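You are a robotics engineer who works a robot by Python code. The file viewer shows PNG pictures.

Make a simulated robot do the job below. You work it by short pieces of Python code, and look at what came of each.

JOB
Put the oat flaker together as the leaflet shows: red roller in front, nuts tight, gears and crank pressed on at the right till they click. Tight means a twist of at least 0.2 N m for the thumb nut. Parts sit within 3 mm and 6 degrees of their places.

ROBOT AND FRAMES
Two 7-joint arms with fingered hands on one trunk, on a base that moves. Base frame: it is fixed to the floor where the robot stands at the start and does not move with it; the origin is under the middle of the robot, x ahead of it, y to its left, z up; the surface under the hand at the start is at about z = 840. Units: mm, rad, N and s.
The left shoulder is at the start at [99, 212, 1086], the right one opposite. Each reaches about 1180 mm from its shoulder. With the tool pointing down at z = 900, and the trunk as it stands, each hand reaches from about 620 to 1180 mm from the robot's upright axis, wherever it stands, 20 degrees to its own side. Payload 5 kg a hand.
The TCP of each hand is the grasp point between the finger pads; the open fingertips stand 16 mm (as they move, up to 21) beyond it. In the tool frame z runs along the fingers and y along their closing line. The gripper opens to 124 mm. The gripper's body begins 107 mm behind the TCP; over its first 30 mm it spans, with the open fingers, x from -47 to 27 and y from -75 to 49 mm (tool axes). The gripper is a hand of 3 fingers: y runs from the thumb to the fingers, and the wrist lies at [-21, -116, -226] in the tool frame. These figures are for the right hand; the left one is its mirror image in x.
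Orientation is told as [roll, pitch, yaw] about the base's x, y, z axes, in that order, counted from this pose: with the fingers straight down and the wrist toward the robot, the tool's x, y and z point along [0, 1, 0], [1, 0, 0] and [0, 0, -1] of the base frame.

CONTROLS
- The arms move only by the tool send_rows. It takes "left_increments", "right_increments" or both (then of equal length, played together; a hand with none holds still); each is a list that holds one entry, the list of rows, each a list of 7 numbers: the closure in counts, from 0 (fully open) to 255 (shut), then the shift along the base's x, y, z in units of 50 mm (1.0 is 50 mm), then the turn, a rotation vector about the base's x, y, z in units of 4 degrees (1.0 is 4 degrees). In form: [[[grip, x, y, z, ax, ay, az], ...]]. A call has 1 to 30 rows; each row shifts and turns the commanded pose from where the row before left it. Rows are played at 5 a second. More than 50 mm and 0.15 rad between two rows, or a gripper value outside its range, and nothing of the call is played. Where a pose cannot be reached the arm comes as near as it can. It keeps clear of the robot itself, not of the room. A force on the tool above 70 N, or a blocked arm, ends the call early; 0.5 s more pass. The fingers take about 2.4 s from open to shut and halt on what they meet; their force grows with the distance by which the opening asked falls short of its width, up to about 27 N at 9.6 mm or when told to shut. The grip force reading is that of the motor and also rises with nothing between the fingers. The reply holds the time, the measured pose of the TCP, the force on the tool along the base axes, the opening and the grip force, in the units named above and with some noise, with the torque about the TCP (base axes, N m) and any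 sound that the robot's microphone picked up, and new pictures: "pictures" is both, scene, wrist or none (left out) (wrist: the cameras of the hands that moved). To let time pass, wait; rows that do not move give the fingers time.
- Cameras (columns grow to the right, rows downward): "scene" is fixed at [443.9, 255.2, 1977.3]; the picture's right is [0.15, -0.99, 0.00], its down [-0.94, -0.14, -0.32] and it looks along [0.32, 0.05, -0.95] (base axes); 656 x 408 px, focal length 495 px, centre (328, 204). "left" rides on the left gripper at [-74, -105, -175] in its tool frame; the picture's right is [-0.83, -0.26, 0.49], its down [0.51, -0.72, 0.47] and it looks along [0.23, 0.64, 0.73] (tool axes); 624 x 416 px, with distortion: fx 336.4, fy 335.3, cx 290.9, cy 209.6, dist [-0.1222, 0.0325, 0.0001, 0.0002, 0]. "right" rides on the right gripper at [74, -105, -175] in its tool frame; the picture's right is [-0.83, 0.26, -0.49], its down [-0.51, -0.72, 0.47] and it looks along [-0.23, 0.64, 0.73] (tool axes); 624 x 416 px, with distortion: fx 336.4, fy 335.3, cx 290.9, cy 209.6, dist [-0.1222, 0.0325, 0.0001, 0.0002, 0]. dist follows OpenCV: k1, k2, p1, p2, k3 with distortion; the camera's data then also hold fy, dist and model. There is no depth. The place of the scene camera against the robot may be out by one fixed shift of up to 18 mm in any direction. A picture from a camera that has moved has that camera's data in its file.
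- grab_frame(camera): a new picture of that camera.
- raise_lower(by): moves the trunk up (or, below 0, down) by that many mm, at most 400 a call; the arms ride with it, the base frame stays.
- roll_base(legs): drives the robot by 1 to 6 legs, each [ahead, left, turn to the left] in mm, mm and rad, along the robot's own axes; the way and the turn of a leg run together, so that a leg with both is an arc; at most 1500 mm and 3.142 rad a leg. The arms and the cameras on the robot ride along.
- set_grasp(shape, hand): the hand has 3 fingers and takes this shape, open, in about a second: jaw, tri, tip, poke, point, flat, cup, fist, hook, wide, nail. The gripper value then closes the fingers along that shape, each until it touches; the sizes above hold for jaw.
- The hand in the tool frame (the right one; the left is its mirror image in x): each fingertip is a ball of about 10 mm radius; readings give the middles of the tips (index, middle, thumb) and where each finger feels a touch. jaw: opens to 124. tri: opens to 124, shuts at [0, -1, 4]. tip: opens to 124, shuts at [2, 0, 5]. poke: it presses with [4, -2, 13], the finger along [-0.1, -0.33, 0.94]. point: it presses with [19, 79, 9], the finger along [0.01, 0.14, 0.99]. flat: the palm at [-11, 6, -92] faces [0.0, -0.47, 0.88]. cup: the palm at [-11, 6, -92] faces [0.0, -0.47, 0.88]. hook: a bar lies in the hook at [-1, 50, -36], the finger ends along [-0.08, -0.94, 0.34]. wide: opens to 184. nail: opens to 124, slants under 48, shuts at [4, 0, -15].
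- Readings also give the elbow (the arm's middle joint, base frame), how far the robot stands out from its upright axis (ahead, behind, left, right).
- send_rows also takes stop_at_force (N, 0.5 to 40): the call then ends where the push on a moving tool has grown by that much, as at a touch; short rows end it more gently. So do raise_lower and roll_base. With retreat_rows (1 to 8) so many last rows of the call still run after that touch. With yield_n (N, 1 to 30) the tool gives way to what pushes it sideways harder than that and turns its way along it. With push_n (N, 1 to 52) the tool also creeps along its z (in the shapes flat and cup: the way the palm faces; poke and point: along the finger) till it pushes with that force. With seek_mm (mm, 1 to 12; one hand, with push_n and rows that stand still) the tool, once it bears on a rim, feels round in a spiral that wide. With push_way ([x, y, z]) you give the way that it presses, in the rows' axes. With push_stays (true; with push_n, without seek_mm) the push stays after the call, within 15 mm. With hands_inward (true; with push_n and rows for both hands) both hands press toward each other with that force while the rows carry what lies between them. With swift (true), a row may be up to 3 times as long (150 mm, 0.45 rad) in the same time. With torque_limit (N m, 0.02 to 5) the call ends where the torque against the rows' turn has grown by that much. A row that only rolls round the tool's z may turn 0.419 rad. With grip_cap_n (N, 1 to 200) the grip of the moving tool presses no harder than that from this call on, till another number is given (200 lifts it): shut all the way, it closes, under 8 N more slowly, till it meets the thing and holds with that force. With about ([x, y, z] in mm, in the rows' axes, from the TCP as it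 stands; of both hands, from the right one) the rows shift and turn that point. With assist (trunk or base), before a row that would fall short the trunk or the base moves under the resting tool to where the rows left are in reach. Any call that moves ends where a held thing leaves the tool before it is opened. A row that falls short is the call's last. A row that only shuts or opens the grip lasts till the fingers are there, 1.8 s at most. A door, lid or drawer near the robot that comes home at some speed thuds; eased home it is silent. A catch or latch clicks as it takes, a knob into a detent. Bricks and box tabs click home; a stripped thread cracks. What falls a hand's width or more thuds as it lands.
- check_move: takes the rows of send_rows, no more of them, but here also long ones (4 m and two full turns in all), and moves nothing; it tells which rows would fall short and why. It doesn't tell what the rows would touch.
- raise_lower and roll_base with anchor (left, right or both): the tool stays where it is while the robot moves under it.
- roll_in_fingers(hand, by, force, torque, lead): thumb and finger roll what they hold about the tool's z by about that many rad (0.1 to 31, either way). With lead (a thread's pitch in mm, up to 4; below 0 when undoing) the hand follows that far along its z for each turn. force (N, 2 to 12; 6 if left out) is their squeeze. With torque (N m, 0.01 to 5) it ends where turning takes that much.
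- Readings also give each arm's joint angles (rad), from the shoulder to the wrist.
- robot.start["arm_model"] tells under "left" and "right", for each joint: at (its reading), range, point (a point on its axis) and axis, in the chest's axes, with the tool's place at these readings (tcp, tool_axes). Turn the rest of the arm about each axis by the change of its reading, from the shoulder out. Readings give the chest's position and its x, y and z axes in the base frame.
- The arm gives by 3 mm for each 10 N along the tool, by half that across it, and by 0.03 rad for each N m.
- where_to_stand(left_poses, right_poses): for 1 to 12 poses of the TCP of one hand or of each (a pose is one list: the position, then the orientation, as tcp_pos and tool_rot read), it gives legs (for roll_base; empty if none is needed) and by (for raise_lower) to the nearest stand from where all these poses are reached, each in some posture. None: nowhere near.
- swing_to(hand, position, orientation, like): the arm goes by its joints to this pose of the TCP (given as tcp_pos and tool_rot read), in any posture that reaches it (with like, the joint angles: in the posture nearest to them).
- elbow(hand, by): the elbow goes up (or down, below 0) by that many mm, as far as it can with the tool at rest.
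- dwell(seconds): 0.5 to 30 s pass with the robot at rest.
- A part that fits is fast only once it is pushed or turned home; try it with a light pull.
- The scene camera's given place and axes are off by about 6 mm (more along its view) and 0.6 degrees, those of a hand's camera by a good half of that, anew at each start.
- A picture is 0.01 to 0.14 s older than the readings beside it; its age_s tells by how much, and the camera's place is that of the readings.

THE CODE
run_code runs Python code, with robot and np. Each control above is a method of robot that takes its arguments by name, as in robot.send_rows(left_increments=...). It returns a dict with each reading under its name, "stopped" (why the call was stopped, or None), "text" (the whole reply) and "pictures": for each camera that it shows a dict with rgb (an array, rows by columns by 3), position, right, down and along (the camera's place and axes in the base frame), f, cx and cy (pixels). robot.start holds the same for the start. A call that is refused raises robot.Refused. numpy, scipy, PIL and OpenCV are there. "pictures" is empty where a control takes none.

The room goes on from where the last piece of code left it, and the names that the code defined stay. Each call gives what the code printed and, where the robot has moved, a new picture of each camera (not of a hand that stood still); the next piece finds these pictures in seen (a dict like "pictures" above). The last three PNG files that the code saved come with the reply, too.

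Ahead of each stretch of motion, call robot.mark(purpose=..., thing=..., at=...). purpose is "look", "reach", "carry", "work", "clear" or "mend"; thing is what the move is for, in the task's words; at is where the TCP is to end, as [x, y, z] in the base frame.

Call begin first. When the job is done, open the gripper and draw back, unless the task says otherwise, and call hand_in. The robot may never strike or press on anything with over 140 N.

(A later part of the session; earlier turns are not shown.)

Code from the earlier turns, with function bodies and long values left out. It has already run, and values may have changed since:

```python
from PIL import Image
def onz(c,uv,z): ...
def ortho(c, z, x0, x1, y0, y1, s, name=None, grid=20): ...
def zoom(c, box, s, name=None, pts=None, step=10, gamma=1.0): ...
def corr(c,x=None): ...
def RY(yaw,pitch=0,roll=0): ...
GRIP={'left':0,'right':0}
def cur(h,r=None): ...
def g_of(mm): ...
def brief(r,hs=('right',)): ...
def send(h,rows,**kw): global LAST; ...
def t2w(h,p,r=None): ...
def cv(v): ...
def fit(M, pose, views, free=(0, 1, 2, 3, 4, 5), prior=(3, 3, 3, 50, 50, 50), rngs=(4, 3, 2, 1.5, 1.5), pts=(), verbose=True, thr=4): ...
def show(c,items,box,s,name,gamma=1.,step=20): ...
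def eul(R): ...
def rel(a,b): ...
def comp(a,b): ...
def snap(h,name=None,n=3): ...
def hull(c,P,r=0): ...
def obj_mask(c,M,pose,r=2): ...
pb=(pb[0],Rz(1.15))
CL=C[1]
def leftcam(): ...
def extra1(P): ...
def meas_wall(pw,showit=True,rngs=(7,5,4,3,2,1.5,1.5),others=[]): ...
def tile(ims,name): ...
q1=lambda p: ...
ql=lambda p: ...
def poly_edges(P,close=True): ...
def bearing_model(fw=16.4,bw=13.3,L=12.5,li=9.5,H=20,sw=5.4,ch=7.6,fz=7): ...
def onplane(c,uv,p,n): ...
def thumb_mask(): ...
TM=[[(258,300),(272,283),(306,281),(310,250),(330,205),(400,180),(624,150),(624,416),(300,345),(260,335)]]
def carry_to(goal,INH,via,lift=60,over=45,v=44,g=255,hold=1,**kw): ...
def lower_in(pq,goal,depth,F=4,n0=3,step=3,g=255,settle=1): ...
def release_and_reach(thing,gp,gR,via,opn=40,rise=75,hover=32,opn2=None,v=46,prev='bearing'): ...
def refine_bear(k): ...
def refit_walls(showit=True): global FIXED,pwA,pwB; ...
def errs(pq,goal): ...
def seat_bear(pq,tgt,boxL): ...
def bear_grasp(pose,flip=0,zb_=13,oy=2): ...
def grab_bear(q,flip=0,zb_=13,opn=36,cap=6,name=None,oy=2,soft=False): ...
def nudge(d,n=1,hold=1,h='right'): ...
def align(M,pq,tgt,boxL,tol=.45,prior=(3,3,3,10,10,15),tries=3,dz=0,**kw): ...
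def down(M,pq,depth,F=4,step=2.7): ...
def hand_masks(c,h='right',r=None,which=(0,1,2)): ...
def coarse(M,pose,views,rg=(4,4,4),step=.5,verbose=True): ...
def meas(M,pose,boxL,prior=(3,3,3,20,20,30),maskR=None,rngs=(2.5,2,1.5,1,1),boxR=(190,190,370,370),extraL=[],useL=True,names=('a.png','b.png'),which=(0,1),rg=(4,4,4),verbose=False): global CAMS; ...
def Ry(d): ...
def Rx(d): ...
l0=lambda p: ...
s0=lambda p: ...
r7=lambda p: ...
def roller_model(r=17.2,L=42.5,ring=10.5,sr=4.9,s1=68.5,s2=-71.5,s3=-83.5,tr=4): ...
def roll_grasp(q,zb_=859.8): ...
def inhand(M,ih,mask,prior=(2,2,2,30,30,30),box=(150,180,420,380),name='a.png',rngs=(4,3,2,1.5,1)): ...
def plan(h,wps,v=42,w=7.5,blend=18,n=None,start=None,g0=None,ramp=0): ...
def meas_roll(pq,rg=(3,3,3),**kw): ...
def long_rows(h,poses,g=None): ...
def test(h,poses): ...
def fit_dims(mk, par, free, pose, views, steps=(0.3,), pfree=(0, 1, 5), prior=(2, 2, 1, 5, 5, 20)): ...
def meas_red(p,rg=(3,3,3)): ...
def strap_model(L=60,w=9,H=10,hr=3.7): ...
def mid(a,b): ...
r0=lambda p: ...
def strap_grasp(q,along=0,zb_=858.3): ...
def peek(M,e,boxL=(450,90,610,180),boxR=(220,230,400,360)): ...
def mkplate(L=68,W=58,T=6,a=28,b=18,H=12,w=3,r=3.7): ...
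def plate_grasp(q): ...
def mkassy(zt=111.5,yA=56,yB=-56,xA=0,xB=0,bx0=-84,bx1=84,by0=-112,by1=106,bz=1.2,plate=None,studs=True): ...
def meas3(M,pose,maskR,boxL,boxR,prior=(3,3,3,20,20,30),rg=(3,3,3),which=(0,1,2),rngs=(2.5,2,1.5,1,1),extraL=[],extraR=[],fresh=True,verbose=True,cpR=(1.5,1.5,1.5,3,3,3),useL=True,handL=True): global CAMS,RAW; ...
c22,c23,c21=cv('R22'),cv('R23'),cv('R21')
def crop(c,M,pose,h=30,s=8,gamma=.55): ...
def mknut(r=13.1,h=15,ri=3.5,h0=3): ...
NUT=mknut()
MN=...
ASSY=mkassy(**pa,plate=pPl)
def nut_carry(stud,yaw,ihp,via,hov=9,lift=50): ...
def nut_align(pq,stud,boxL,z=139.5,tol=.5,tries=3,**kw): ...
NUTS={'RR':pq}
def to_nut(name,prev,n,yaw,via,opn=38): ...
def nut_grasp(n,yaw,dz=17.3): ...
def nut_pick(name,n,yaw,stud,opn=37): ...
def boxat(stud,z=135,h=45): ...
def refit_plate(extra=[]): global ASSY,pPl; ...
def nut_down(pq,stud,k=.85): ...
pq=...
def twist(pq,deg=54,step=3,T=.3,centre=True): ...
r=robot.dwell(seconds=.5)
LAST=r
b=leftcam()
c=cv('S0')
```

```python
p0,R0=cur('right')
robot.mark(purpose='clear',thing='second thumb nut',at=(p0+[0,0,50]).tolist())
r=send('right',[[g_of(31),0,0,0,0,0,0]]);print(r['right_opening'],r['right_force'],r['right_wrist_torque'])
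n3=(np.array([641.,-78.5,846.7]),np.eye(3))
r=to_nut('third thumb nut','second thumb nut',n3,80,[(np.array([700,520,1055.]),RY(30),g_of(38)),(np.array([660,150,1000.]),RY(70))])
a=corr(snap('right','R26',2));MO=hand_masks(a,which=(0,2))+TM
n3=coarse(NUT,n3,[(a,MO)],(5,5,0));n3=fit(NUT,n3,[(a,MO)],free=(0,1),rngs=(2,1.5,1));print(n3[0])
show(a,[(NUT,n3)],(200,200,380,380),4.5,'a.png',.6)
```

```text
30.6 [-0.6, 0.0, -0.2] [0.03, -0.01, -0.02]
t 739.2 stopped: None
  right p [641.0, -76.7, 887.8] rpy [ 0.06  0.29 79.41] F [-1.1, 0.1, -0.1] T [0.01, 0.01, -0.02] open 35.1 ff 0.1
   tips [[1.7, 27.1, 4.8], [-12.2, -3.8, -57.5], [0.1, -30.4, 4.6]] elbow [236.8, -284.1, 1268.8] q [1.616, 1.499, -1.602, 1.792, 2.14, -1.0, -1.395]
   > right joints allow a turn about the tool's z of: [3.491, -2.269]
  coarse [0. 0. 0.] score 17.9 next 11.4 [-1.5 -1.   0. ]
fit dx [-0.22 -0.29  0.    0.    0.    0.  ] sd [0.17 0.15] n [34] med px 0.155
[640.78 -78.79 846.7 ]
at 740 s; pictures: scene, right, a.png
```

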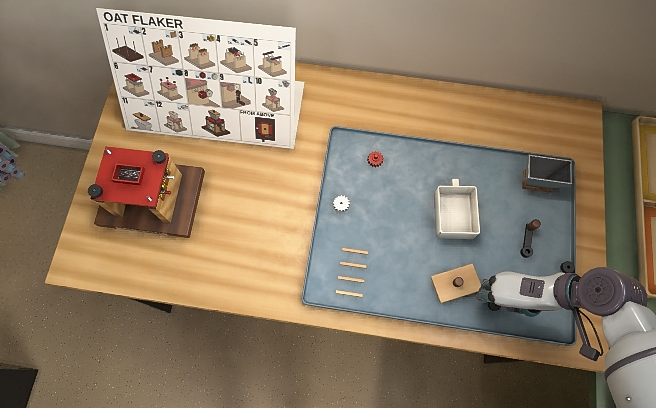

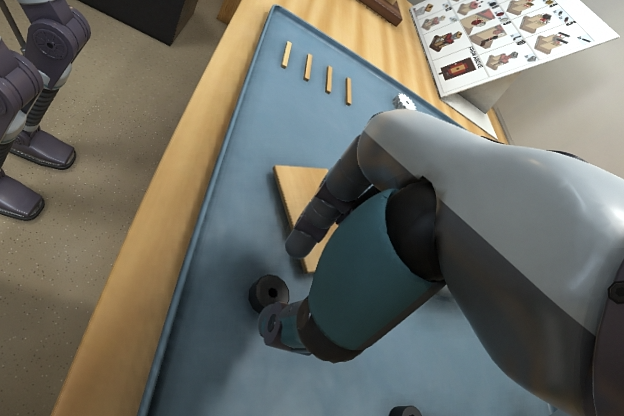

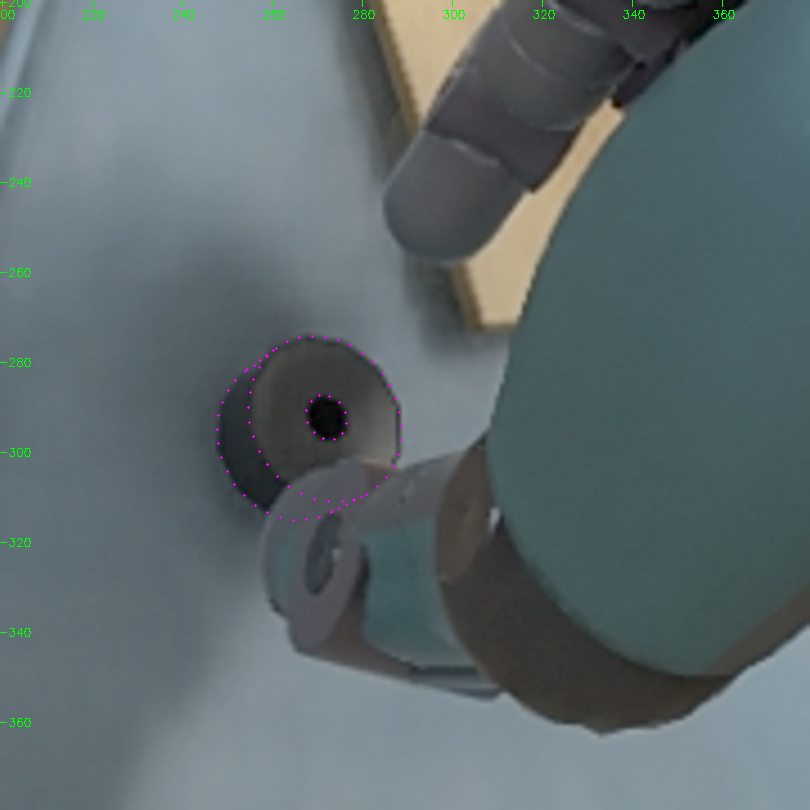

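```python
stud=(46,56)
ih=nut_pick('third thumb nut',n3,80,stud)
assert LAST['right_opening']>18 and 13<ih[0][2]<19 and np.abs(eul(comp(cur('right'),ih)[1])[:2]).max()<5
r=nut_carry(stud,95,ih[0],[(np.array([700,200,1010.]),RY(85)),(np.array([805,600,1065.]),RY(95))],hov=8,lift=50)
mN=[obj_mask(CL,NUT,n,2) for n in NUTS.values()]
pq=meas3(NUT,(t2w('right',ih[0]),np.eye(3)),MN,boxat(stud),(220,210,360,350),prior=(3,3,2,40,40,0),which=(0,2))
```

```text
None [-0.3, -0.7, -0.5] [642.4, -77.5, 862.7] None
  coarse [2.  1.5 0. ] score 32.5 next 21.4 [3. 0. 0.]
fit dx [-0.15 -0.28  0.    0.    0.    0.  ] sd [0.1  0.13] n [63] med px 0.145
nut in tool [-0.25  0.05 16.  ]
23.4 [[3.2, 11.7, 4.8], None, [-0.2, -14.8, 2.7]]
t 746.1 in hand [ 1.11 -0.8  15.57] world rot [0.29 0.02 0.  ]
t 752.2 stopped: None
  right p [817.8, 789.7, 1027.1] rpy [-0.06  0.   95.11] F [-0.1, 0.1, 0.1] T [-0.02, 0.0, -0.01] open 22.8 ff 8.3
   tips [[1.7, 18.9, 5.6], [-12.2, -2.8, -70.5], [0.9, -22.9, 3.4]] elbow [647.9, 280.8, 1251.7] q [1.897, -0.119, -1.529, 1.072, 1.813, -1.018, -0.576]
   > right_touch: [[2.9, 12.1, 5.3], -, [-0.6, -14.0, 2.8]]
   > right joints allow a turn about the tool's z of: [2.269, -0.698]
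  coarse [ 0.5 -2.  -0.5] score 55.9 next 48.7 [ 1.5 -1.5 -2. ]
  obj [-0.04 -0.2  -0.    2.36  8.95  0.  ] sd [ 0.37  0.49  0.31 29.43 23.9   0.  ]
  cam [-0.08  0.11 -0.03  0.82  0.38 -0.48] sd [0.46 0.45 0.3  1.91 1.96 1.87]
  cam [-0.08 -0.03 -0.03  0.1   0.12  0.06] sd [0.15 0.14 0.17 0.41 0.37 0.44]
  n [40, 44, 279, 788] med px 0.17
in base [ 47.68  56.67 145.96] [ 0.14  0.51 -1.15] in hand [ 0.85 -3.03 16.07]
at 753 s; pictures: scene, right, a.png, b.png
```

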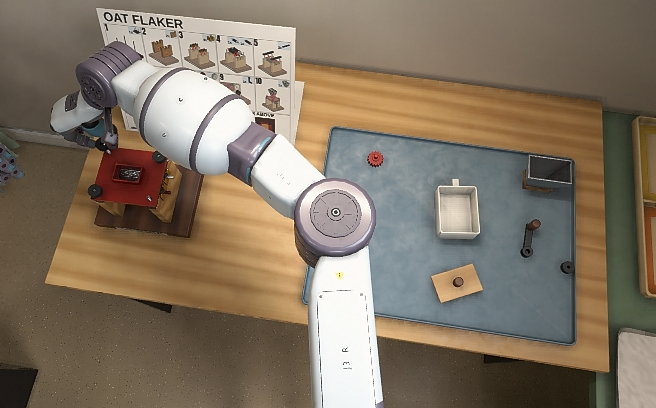

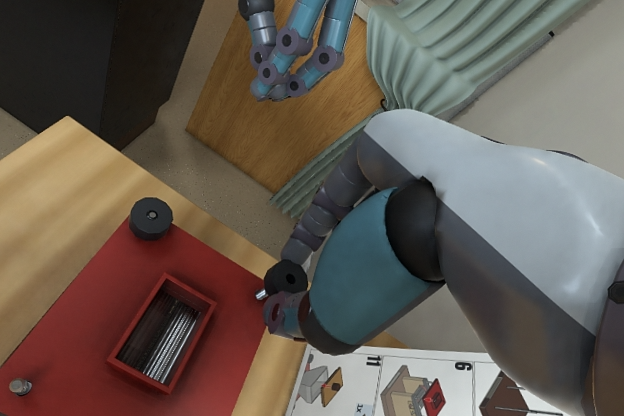

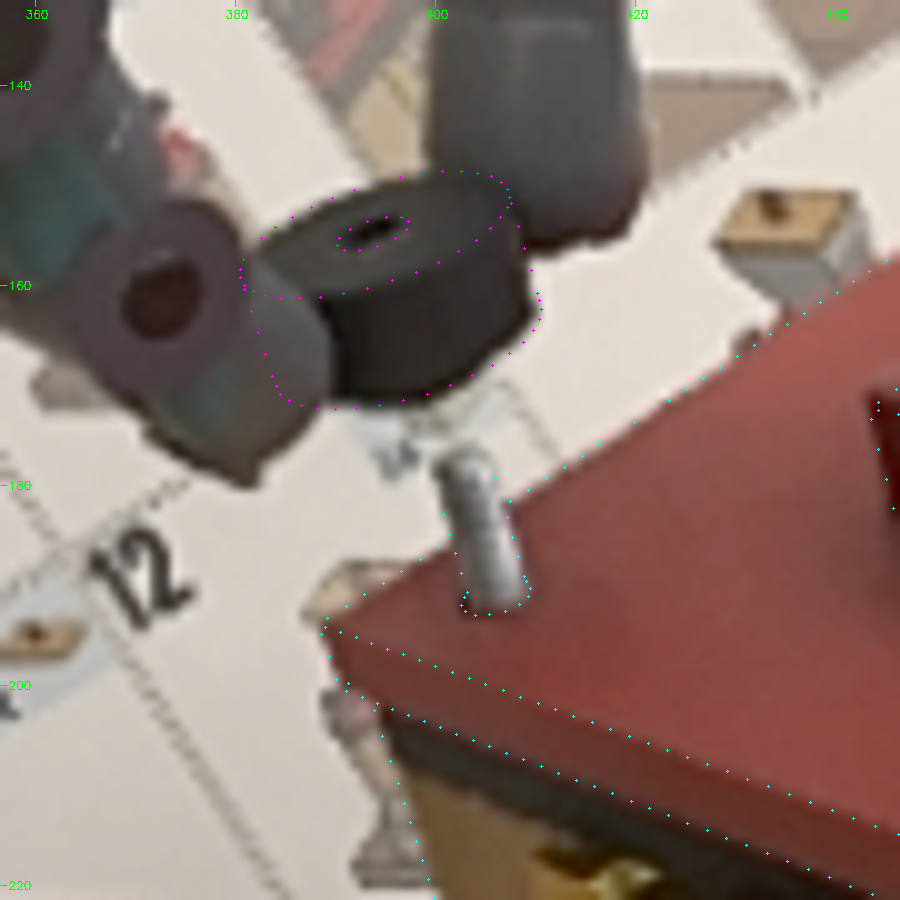

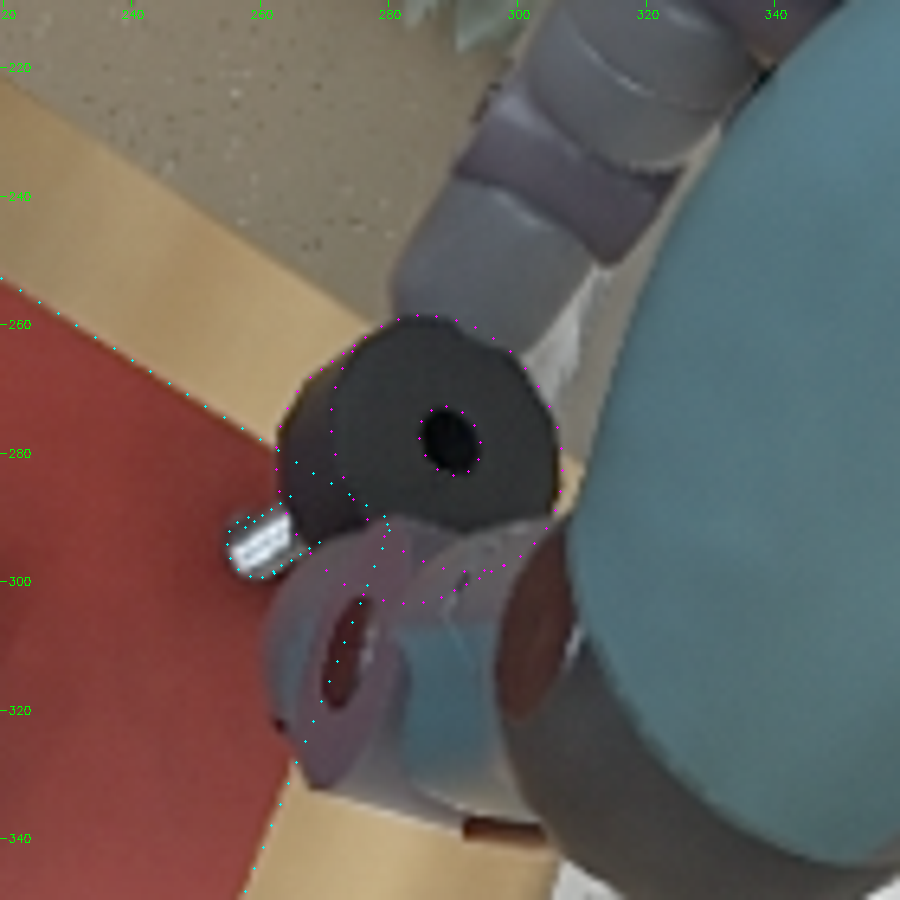

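```python
pq=nut_align(pq,stud,boxat(stud),tries=1)
assert np.linalg.norm(rel(pb,pq)[0][:2]-stud)<2.2
pq=nut_down(pq,stud)
```

```text
in base [ 46.31  55.16 138.67] [-0.02  0.57 -1.15] in hand [ 0.08 -1.83 15.26]
t 760.6 stopped: stopped in row 11 (right hand): the force on the tool changed by as much as was asked; the commanded pose now lies on the row's line, as far along as the tool got
  right p [816.2, 785.8, 1005.9] rpy [-0.06 -0.11 95.11] F [-0.7, 2.6, 0.0] T [0.03, 0.02, -0.01] open 22.6 ff 7.9
   tips [[1.8, 20.3, 5.2], [-12.2, -2.8, -70.5], [0.9, -21.7, 3.2]] elbow [647.7, 277.3, 1235.8] q [1.869, -0.112, -1.534, 1.08, 1.792, -1.002, -0.579]
   > right_touch: [[3.4, 13.8, 5.5], -, [-1.2, -12.7, 3.2]]
   > right joints allow a turn about the tool's z of: [2.269, -0.698]
   > stopped in row 11 (right hand): the force on the tool changed by as much as was asked; the commanded pose now lies on the row's line, as far along as the tool got
in base [ 46.09  55.82 125.4 ] [-0.02  0.52 -1.15] in hand [ 0.55 -0.06 15.44]
at 761 s; pictures: scene, right, a.png, b.png
```

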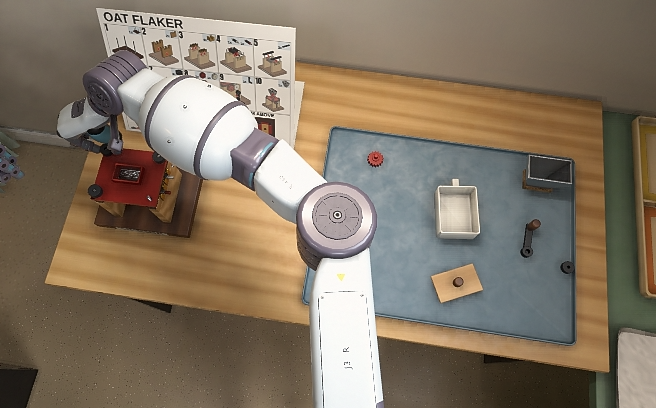

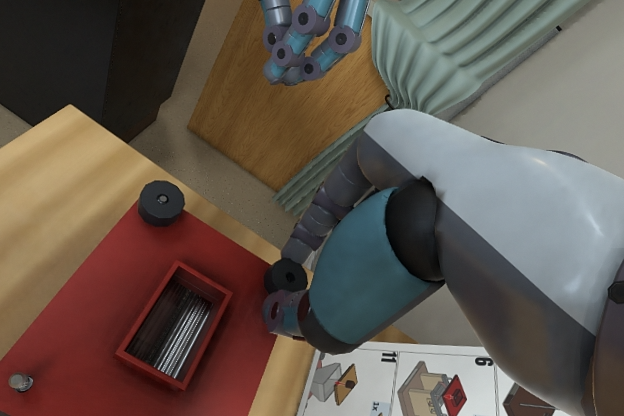

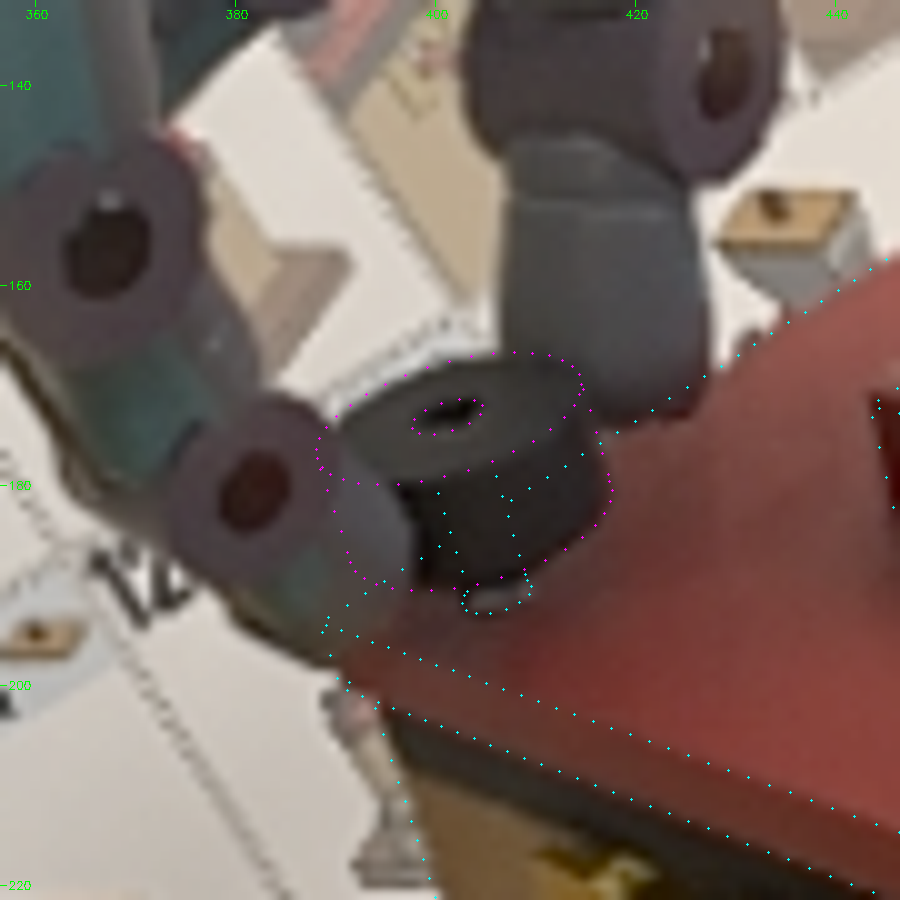

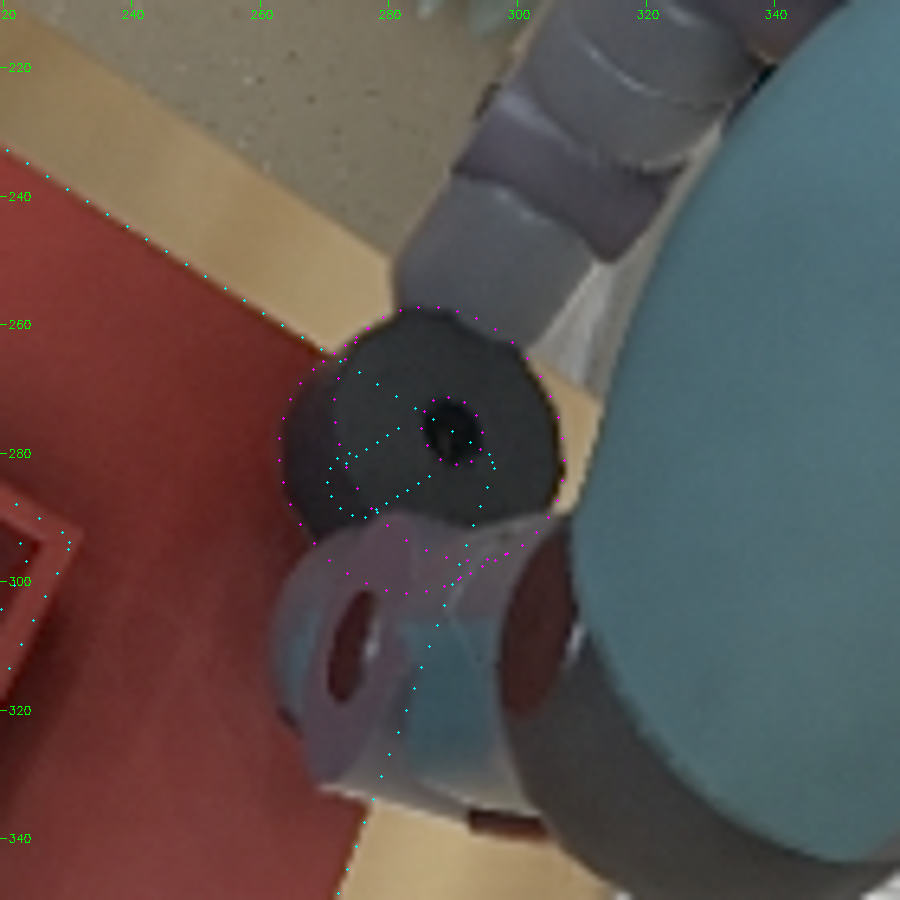

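```python
robot.mark(purpose='work',thing='third thumb nut',at=(cur('right')[0]-[0,0,4]).tolist())
r=robot.roll_in_fingers(hand='right',by=23,force=8,torque=0.1,lead=0.9);LAST=r;brief(r)
pq=meas3(NUT,(pq[0]-[0,0,3.8],pq[1]),MN,boxat(stud),(220,210,360,350),prior=(3,3,2,60,60,0),which=(0,2),rg=(1,1,3),verbose=False)
```

```text
t 809.3 stopped: the twist at the wrist rose to the torque asked for
  right p [816.8, 786.3, 1003.8] rpy [-0.17  0.   95.11] F [-0.9, -0.7, -0.6] T [-0.01, 0.0, 0.0] open 31.4 ff 0.1
   tips [[2.2, 24.9, 5.1], [-12.0, -2.3, -61.2], [0.3, -26.2, 3.0]] elbow [647.6, 278.9, 1236.3] q [1.866, -0.112, -1.534, 1.079, 1.789, -1.0, -0.581]
   > fingers rolled: 18.151
   > strokes: 24
   > stopped: the twist at the wrist rose to the torque asked for
in base [ 46.06  55.98 121.3 ] [ 0.67  0.04 -1.15] in hand [ 1.25 -0.31 17.43]
at 810 s; pictures: scene, right, a.png, b.png
```

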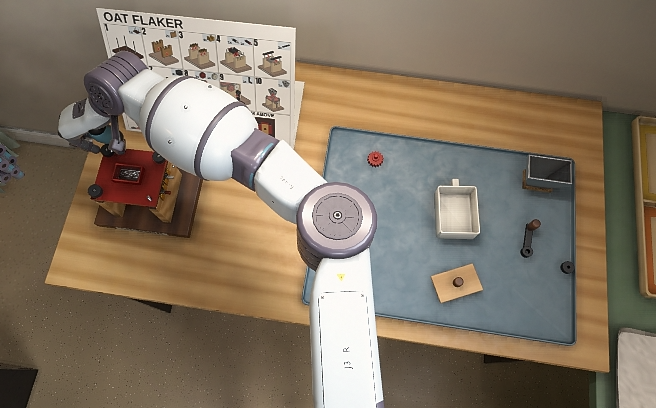

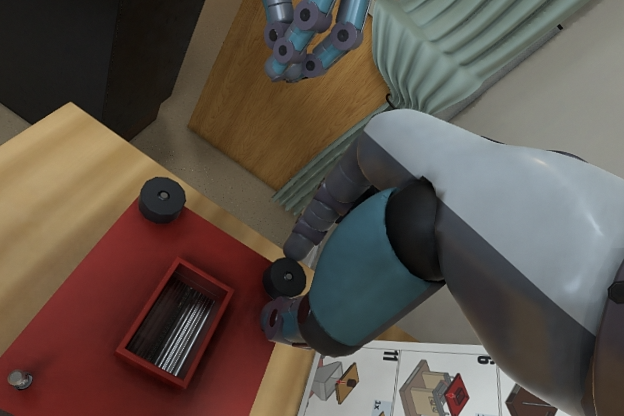

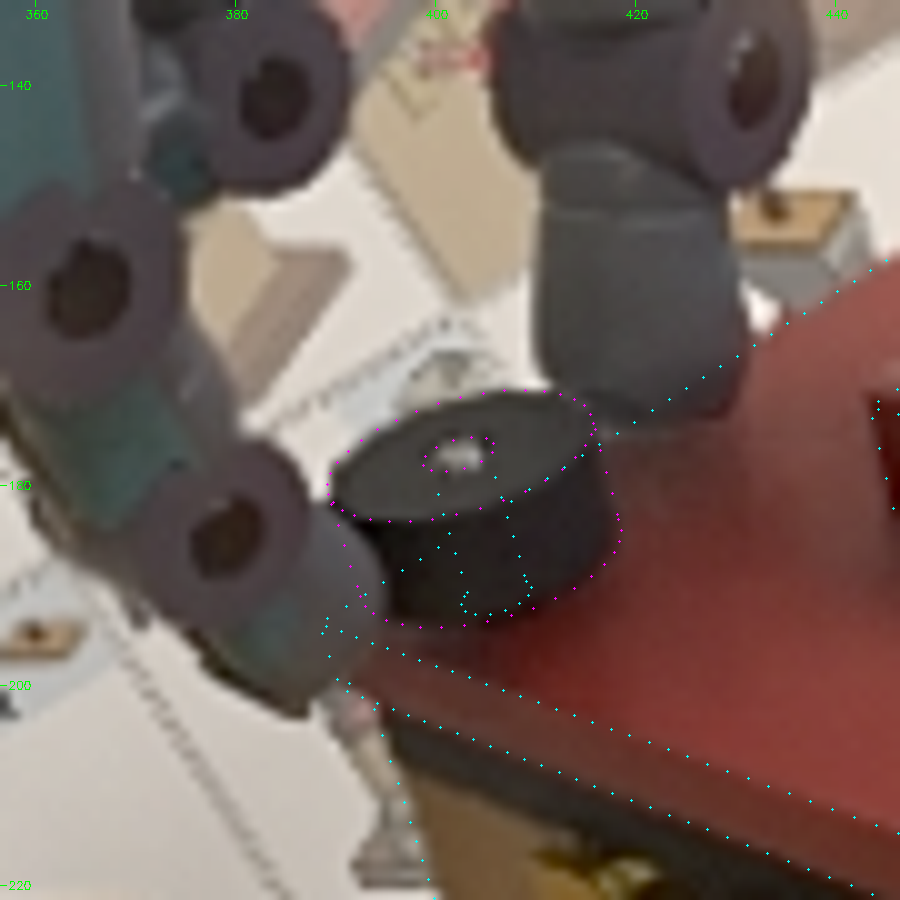

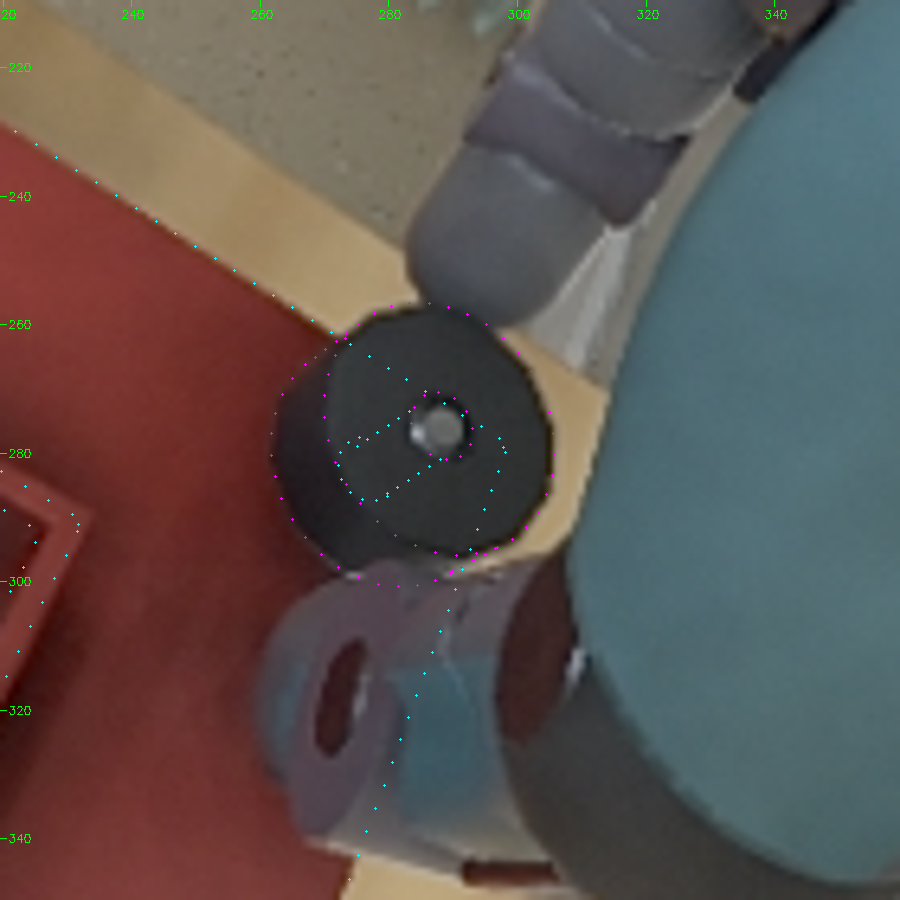

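```python
def twist(pq,deg=54,step=3,T=.3,centre=True):
    p,R=cur('right');h=rel((p,R),pq)[0]
    if centre:
        d=R@[(h[0]-.3)*.85,(h[1]+.8)*.85,max(0,h[2]-16.4)]
        r=send('right',[[GRIP['right']]+(d/50).tolist()+[0,0,0],[255,0,0,0,0,0,0],[255,0,0,0,0,0,0]],grip_cap_n=25)
        print('gripped',r['right_opening'],r['right_finger_force'],r['right_force'],r['right_wrist_torque'],r['right_touch'])
    p,R=cur('right');ab=pq[0]-p;ab[2]=0;y0=np.degrees(LAST['right_tool_rot'][2])
    r=send('right',[[255,0,0,0,0,0,-step/4]]*int(deg/step),torque_limit=T,about=ab.tolist());brief(r)
    print('turned',y0-np.degrees(r['right_tool_rot'][2]));return r
GRIP['right']=g_of(32)
r=twist(pq,deg=76,step=4,T=.32)
```

```text
gripped 20.1 25.3 [1.1, -0.4, 0.0] [0.04, -0.02, 0.02] [[1.5, 13.4, 4.9], None, [1.3, -12.5, 2.6]]
t 819.7 stopped: stopped in row 17 (right hand): the torque grew by the amount asked; the commanded pose is now the measured one
  right p [816.2, 785.8, 1002.1] rpy [ 0.06 -0.17 34.72] F [-0.4, -0.9, -0.1] T [0.02, 0.06, 0.29] open 18.3 ff 25.4
   tips [[1.3, 17.4, 5.0], [-13.5, -3.3, -71.3], [1.5, -21.1, 3.6]] elbow [651.8, 267.8, 1248.7] q [1.899, -0.091, -1.602, 1.381, 0.972, -1.133, 0.99]
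   > right_touch: [[0.3, 10.7, 5.1], -, [3.4, -12.6, 4.8]]
   > right joints allow a turn about the tool's z of: [1.222, -1.745]
   > stopped in row 17 (right hand): the torque grew by the amount asked; the commanded pose is now the measured one
turned 60.38975160678877
at 820 s; pictures: scene, right
```

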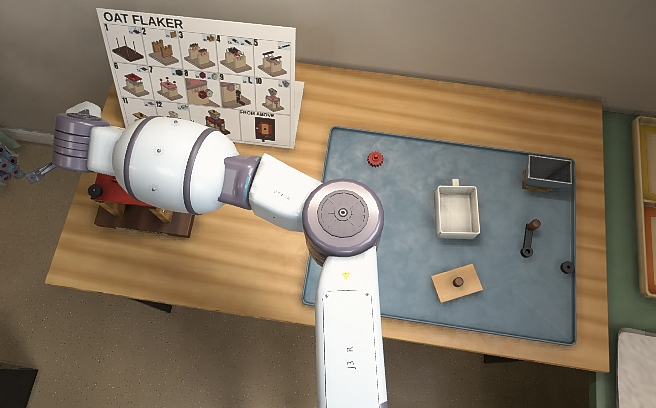

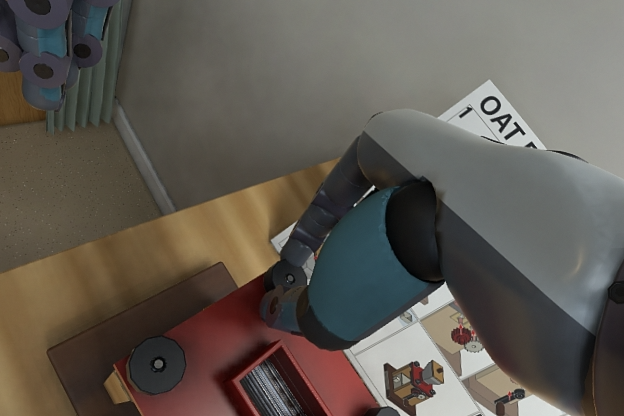

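```python
NUTS['RL']=pq
p0,R0=cur('right')
robot.mark(purpose='clear',thing='third thumb nut',at=(p0+[0,0,50]).tolist())
r=send('right',[[g_of(30),0,0,0,0,0,0]]);print(r['right_opening'],r['right_force'],r['right_wrist_torque'])
n4=(np.array([748.,-233,846.7]),np.eye(3))
r=to_nut('fourth thumb nut','third thumb nut',n4,2,[(np.array([790,520,1055.]),RY(25),g_of(38)),(np.array([745,-50,1000.]),RY(5))])
a=corr(snap('right','R27',2));MO=hand_masks(a,which=(0,2))+TM
n4=coarse(NUT,n4,[(a,MO)],(6,6,0));n4=fit(NUT,n4,[(a,MO)],free=(0,1),rngs=(2,1.5,1));print(n4[0])
show(a,[(NUT,n4)],(200,200,380,380),4.5,'a.png',.6)
```

```text
29.4 [-0.1, 0.1, 0.3] [0.0, -0.01, 0.02]
t 828.1 stopped: None
  right p [749.8, -234.2, 886.5] rpy [0.11 0.06 2.06] F [0.1, 0.5, 0.1] T [-0.05, -0.05, 0.0] open 36.1 ff 0.2
   tips [[1.3, 28.8, 4.3], [-12.7, -4.1, -56.2], [0.3, -29.5, 3.7]] elbow [220.4, -284.5, 1265.3] q [1.639, 1.545, -1.588, 1.691, 1.395, -0.581, 0.195]
   > right joints allow a turn about the tool's z of: [2.793, -2.967]
  coarse [ 1.  -3.5  0. ] score 23.7 next 14.8 [-0.5 -4.5  0. ]
fit dx [ 0.23 -0.09  0.    0.    0.    0.  ] sd [0.17 0.12] n [32] med px 0.2
[ 749.23 -236.59  846.7 ]
at 829 s; pictures: scene, right, a.png
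```

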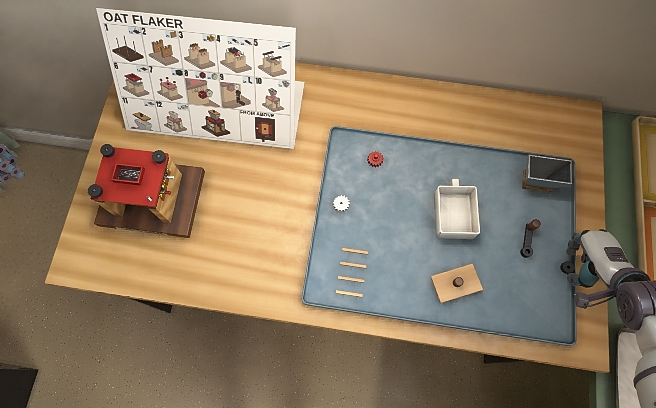

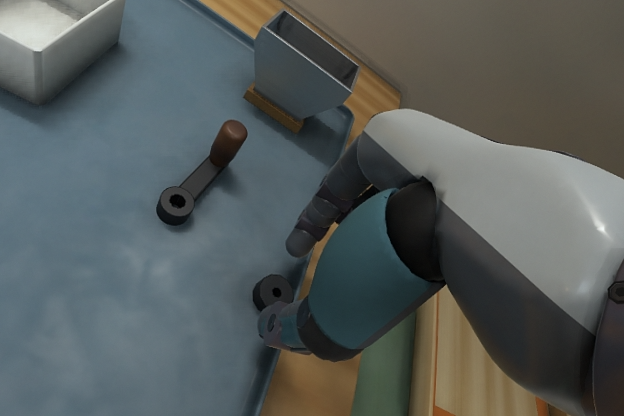

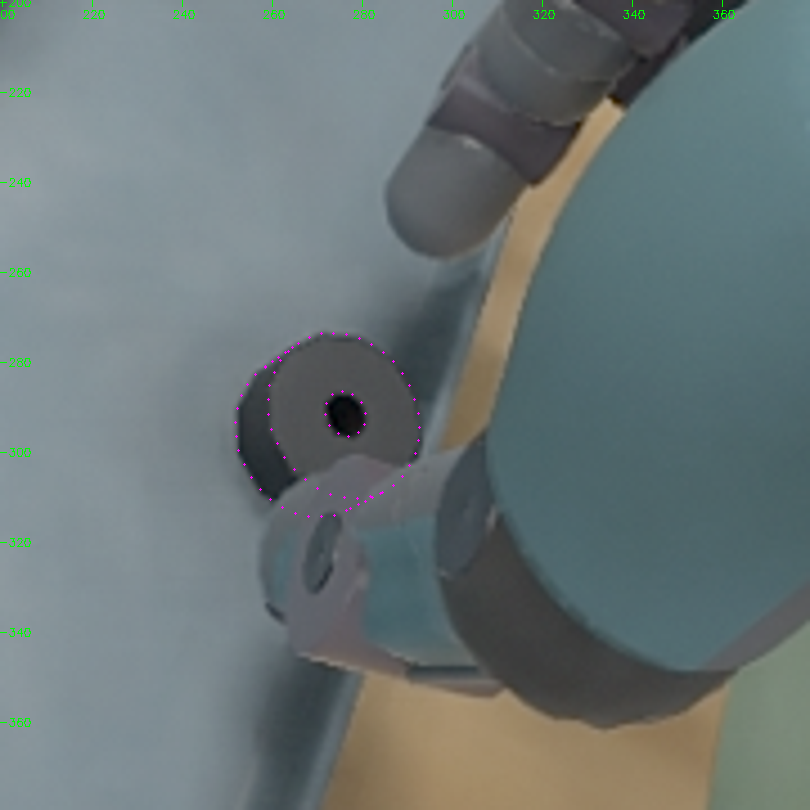

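```python
print('rim',onz(a,(305,270),855),onz(a,(272,370),855))
stud=(-46,-56)
ih=nut_pick('fourth thumb nut',n4,1,stud)
assert LAST['right_opening']>18 and 13<ih[0][2]<19 and np.abs(eul(comp(cur('right'),ih)[1])[:2]).max()<5
r=nut_carry(stud,76,ih[0],[(np.array([740,0,1010.]),RY(20)),(np.array([727,500,1060.]),RY(70))],hov=8,lift=50)
pq=meas3(NUT,(t2w('right',ih[0]),np.eye(3)),MN,boxat(stud),(220,210,360,350),prior=(3,3,2,40,40,0),which=(0,2))
```

```text
rim [ 781.51 -254.89  855.  ] [ 702.07 -255.01  855.  ]
None [-0.1, -0.5, 0.4] [750.5, -236.7, 865.4] None
  coarse [-0.5  1.5  0. ] score 34.2 next 23.2 [-2.   0.5  0. ]
fit dx [-0.02  0.15  0.    0.    0.    0.  ] sd [0.1  0.08] n [59] med px 0.19
nut in tool [ 1.9  -1.8  18.69]
23.2 [[3.3, 13.8, 5.4], None, [-1.0, -11.4, 3.3]]
t 835.0 in hand [ 0.19  1.04 17.66] world rot [-0.39  2.48 -0.01]
t 841.3 stopped: None
  right p [724.5, 669.7, 1025.7] rpy [ 0.17 -0.06 75.92] F [0.6, 0.6, -1.0] T [0.0, 0.01, -0.04] open 21.0 ff 7.5
   tips [[2.3, 20.9, 6.0], [-11.6, -3.1, -70.7], [0.1, -19.8, 4.3]] elbow [648.3, 115.1, 1227.4] q [1.855, 0.229, -1.499, 1.74, 1.342, -0.997, 0.202]
   > right_touch: [[3.1, 14.4, 5.6], -, [-1.4, -11.2, 3.9]]
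   > right joints allow a turn about the tool's z of: [2.793, -2.967]
  coarse [ 1.   0.  -0.5] score 48.7 next 40.5 [-0.5 -0.5  0.5]
  obj [ -0.07  -0.14   0.19 -12.87  -4.73   0.  ] sd [ 0.42  0.5   0.29 26.39 25.86  0.  ]
  cam [-0.19 -0.1  -0.16 -0.43  0.87  0.86] sd [0.49 0.56 0.63 1.67 1.67 1.71]
  cam [-0.09 -0.03 -0.05  0.08  0.09  0.03] sd [0.15 0.13 0.17 0.41 0.38 0.44]
  n [44, 37, 309, 740] med px 0.15
in base [-46.42 -57.43 142.66] [-0.74 -0.27 -1.15] in hand [-0.74  1.13 17.97]
at 842 s; pictures: scene, right, a.png, b.png
```

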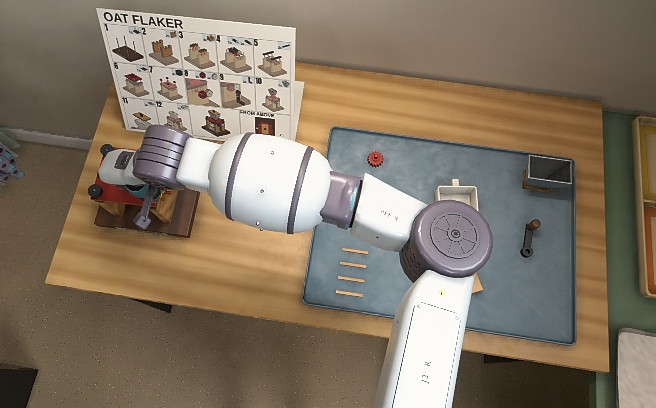

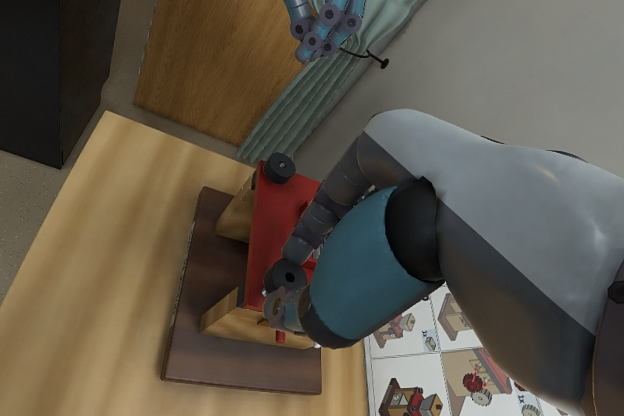

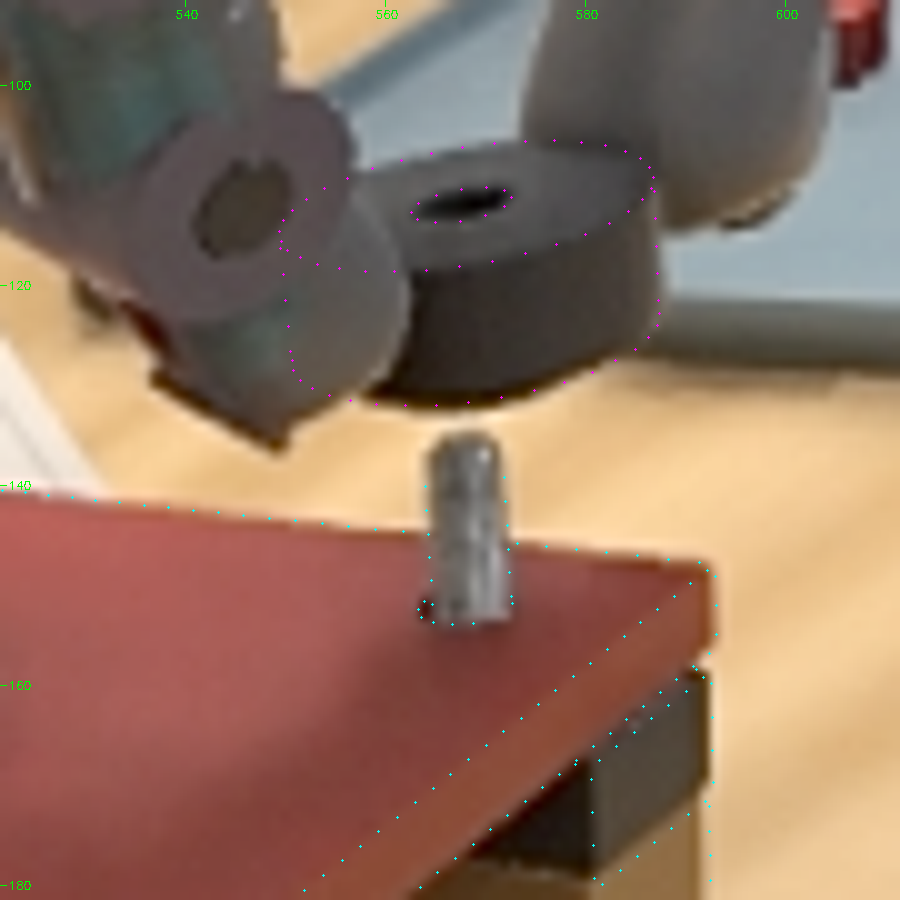

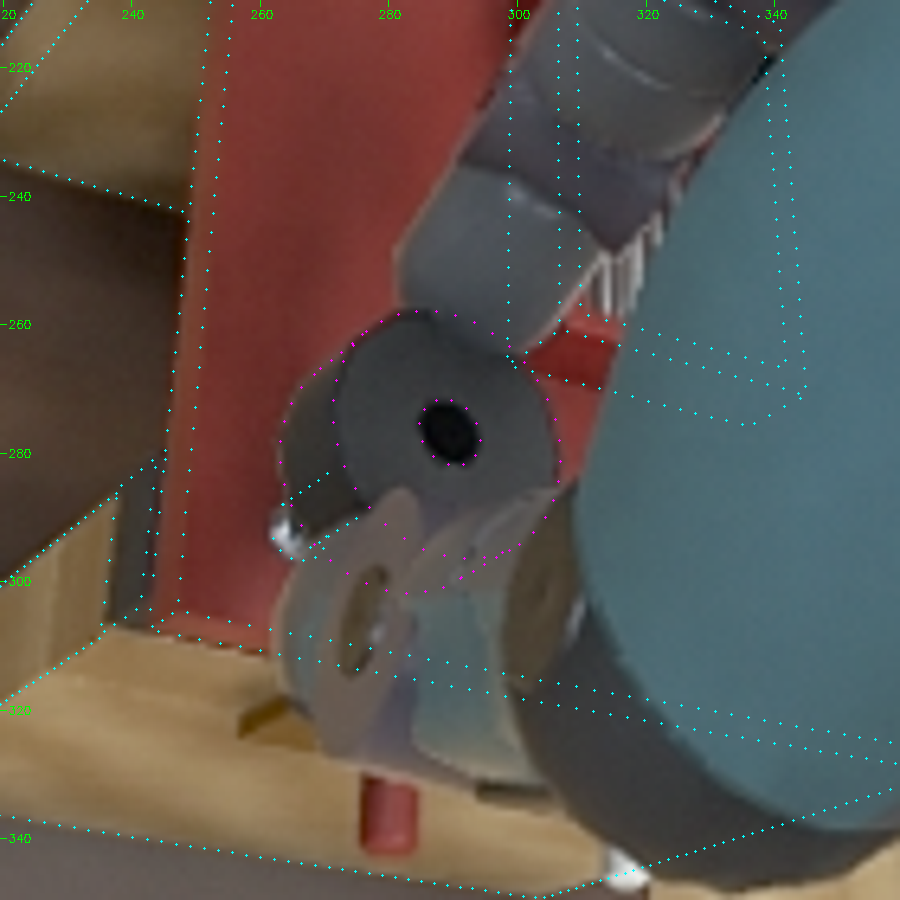

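```python
pq=nut_align(pq,stud,boxat(stud),tries=1)
assert np.linalg.norm(rel(pb,pq)[0][:2]-stud)<2.2
pq=nut_down(pq,stud)
```

```text
in base [-44.17 -56.05 139.94] [-0.57 -0.45 -1.15] in hand [ 0.79  1.46 17.9 ]
t 849.6 stopped: stopped in row 10 (right hand): the force on the tool changed by as much as was asked; the commanded pose now lies on the row's line, as far along as the tool got
  right p [726.1, 671.8, 1008.3] rpy [ 0.11 -0.17 75.8 ] F [0.6, -1.1, -1.1] T [-0.03, 0.0, -0.03] open 21.1 ff 7.9
   tips [[2.3, 20.9, 6.0], [-11.6, -3.1, -70.7], [1.1, -20.1, 4.2]] elbow [650.0, 117.1, 1216.4] q [1.84, 0.227, -1.518, 1.733, 1.323, -0.974, 0.202]
   > right_touch: [[2.7, 14.2, 5.5], -, [-0.7, -12.7, 4.2]]
   > right joints allow a turn about the tool's z of: [2.793, -2.967]
   > stopped in row 10 (right hand): the force on the tool changed by as much as was asked; the commanded pose now lies on the row's line, as far along as the tool got
in base [-46.04 -56.27 125.6 ] [-0.33  0.31 -1.15] in hand [ 0.25 -0.11 17.63]
at 850 s; pictures: scene, right, a.png, b.png
```

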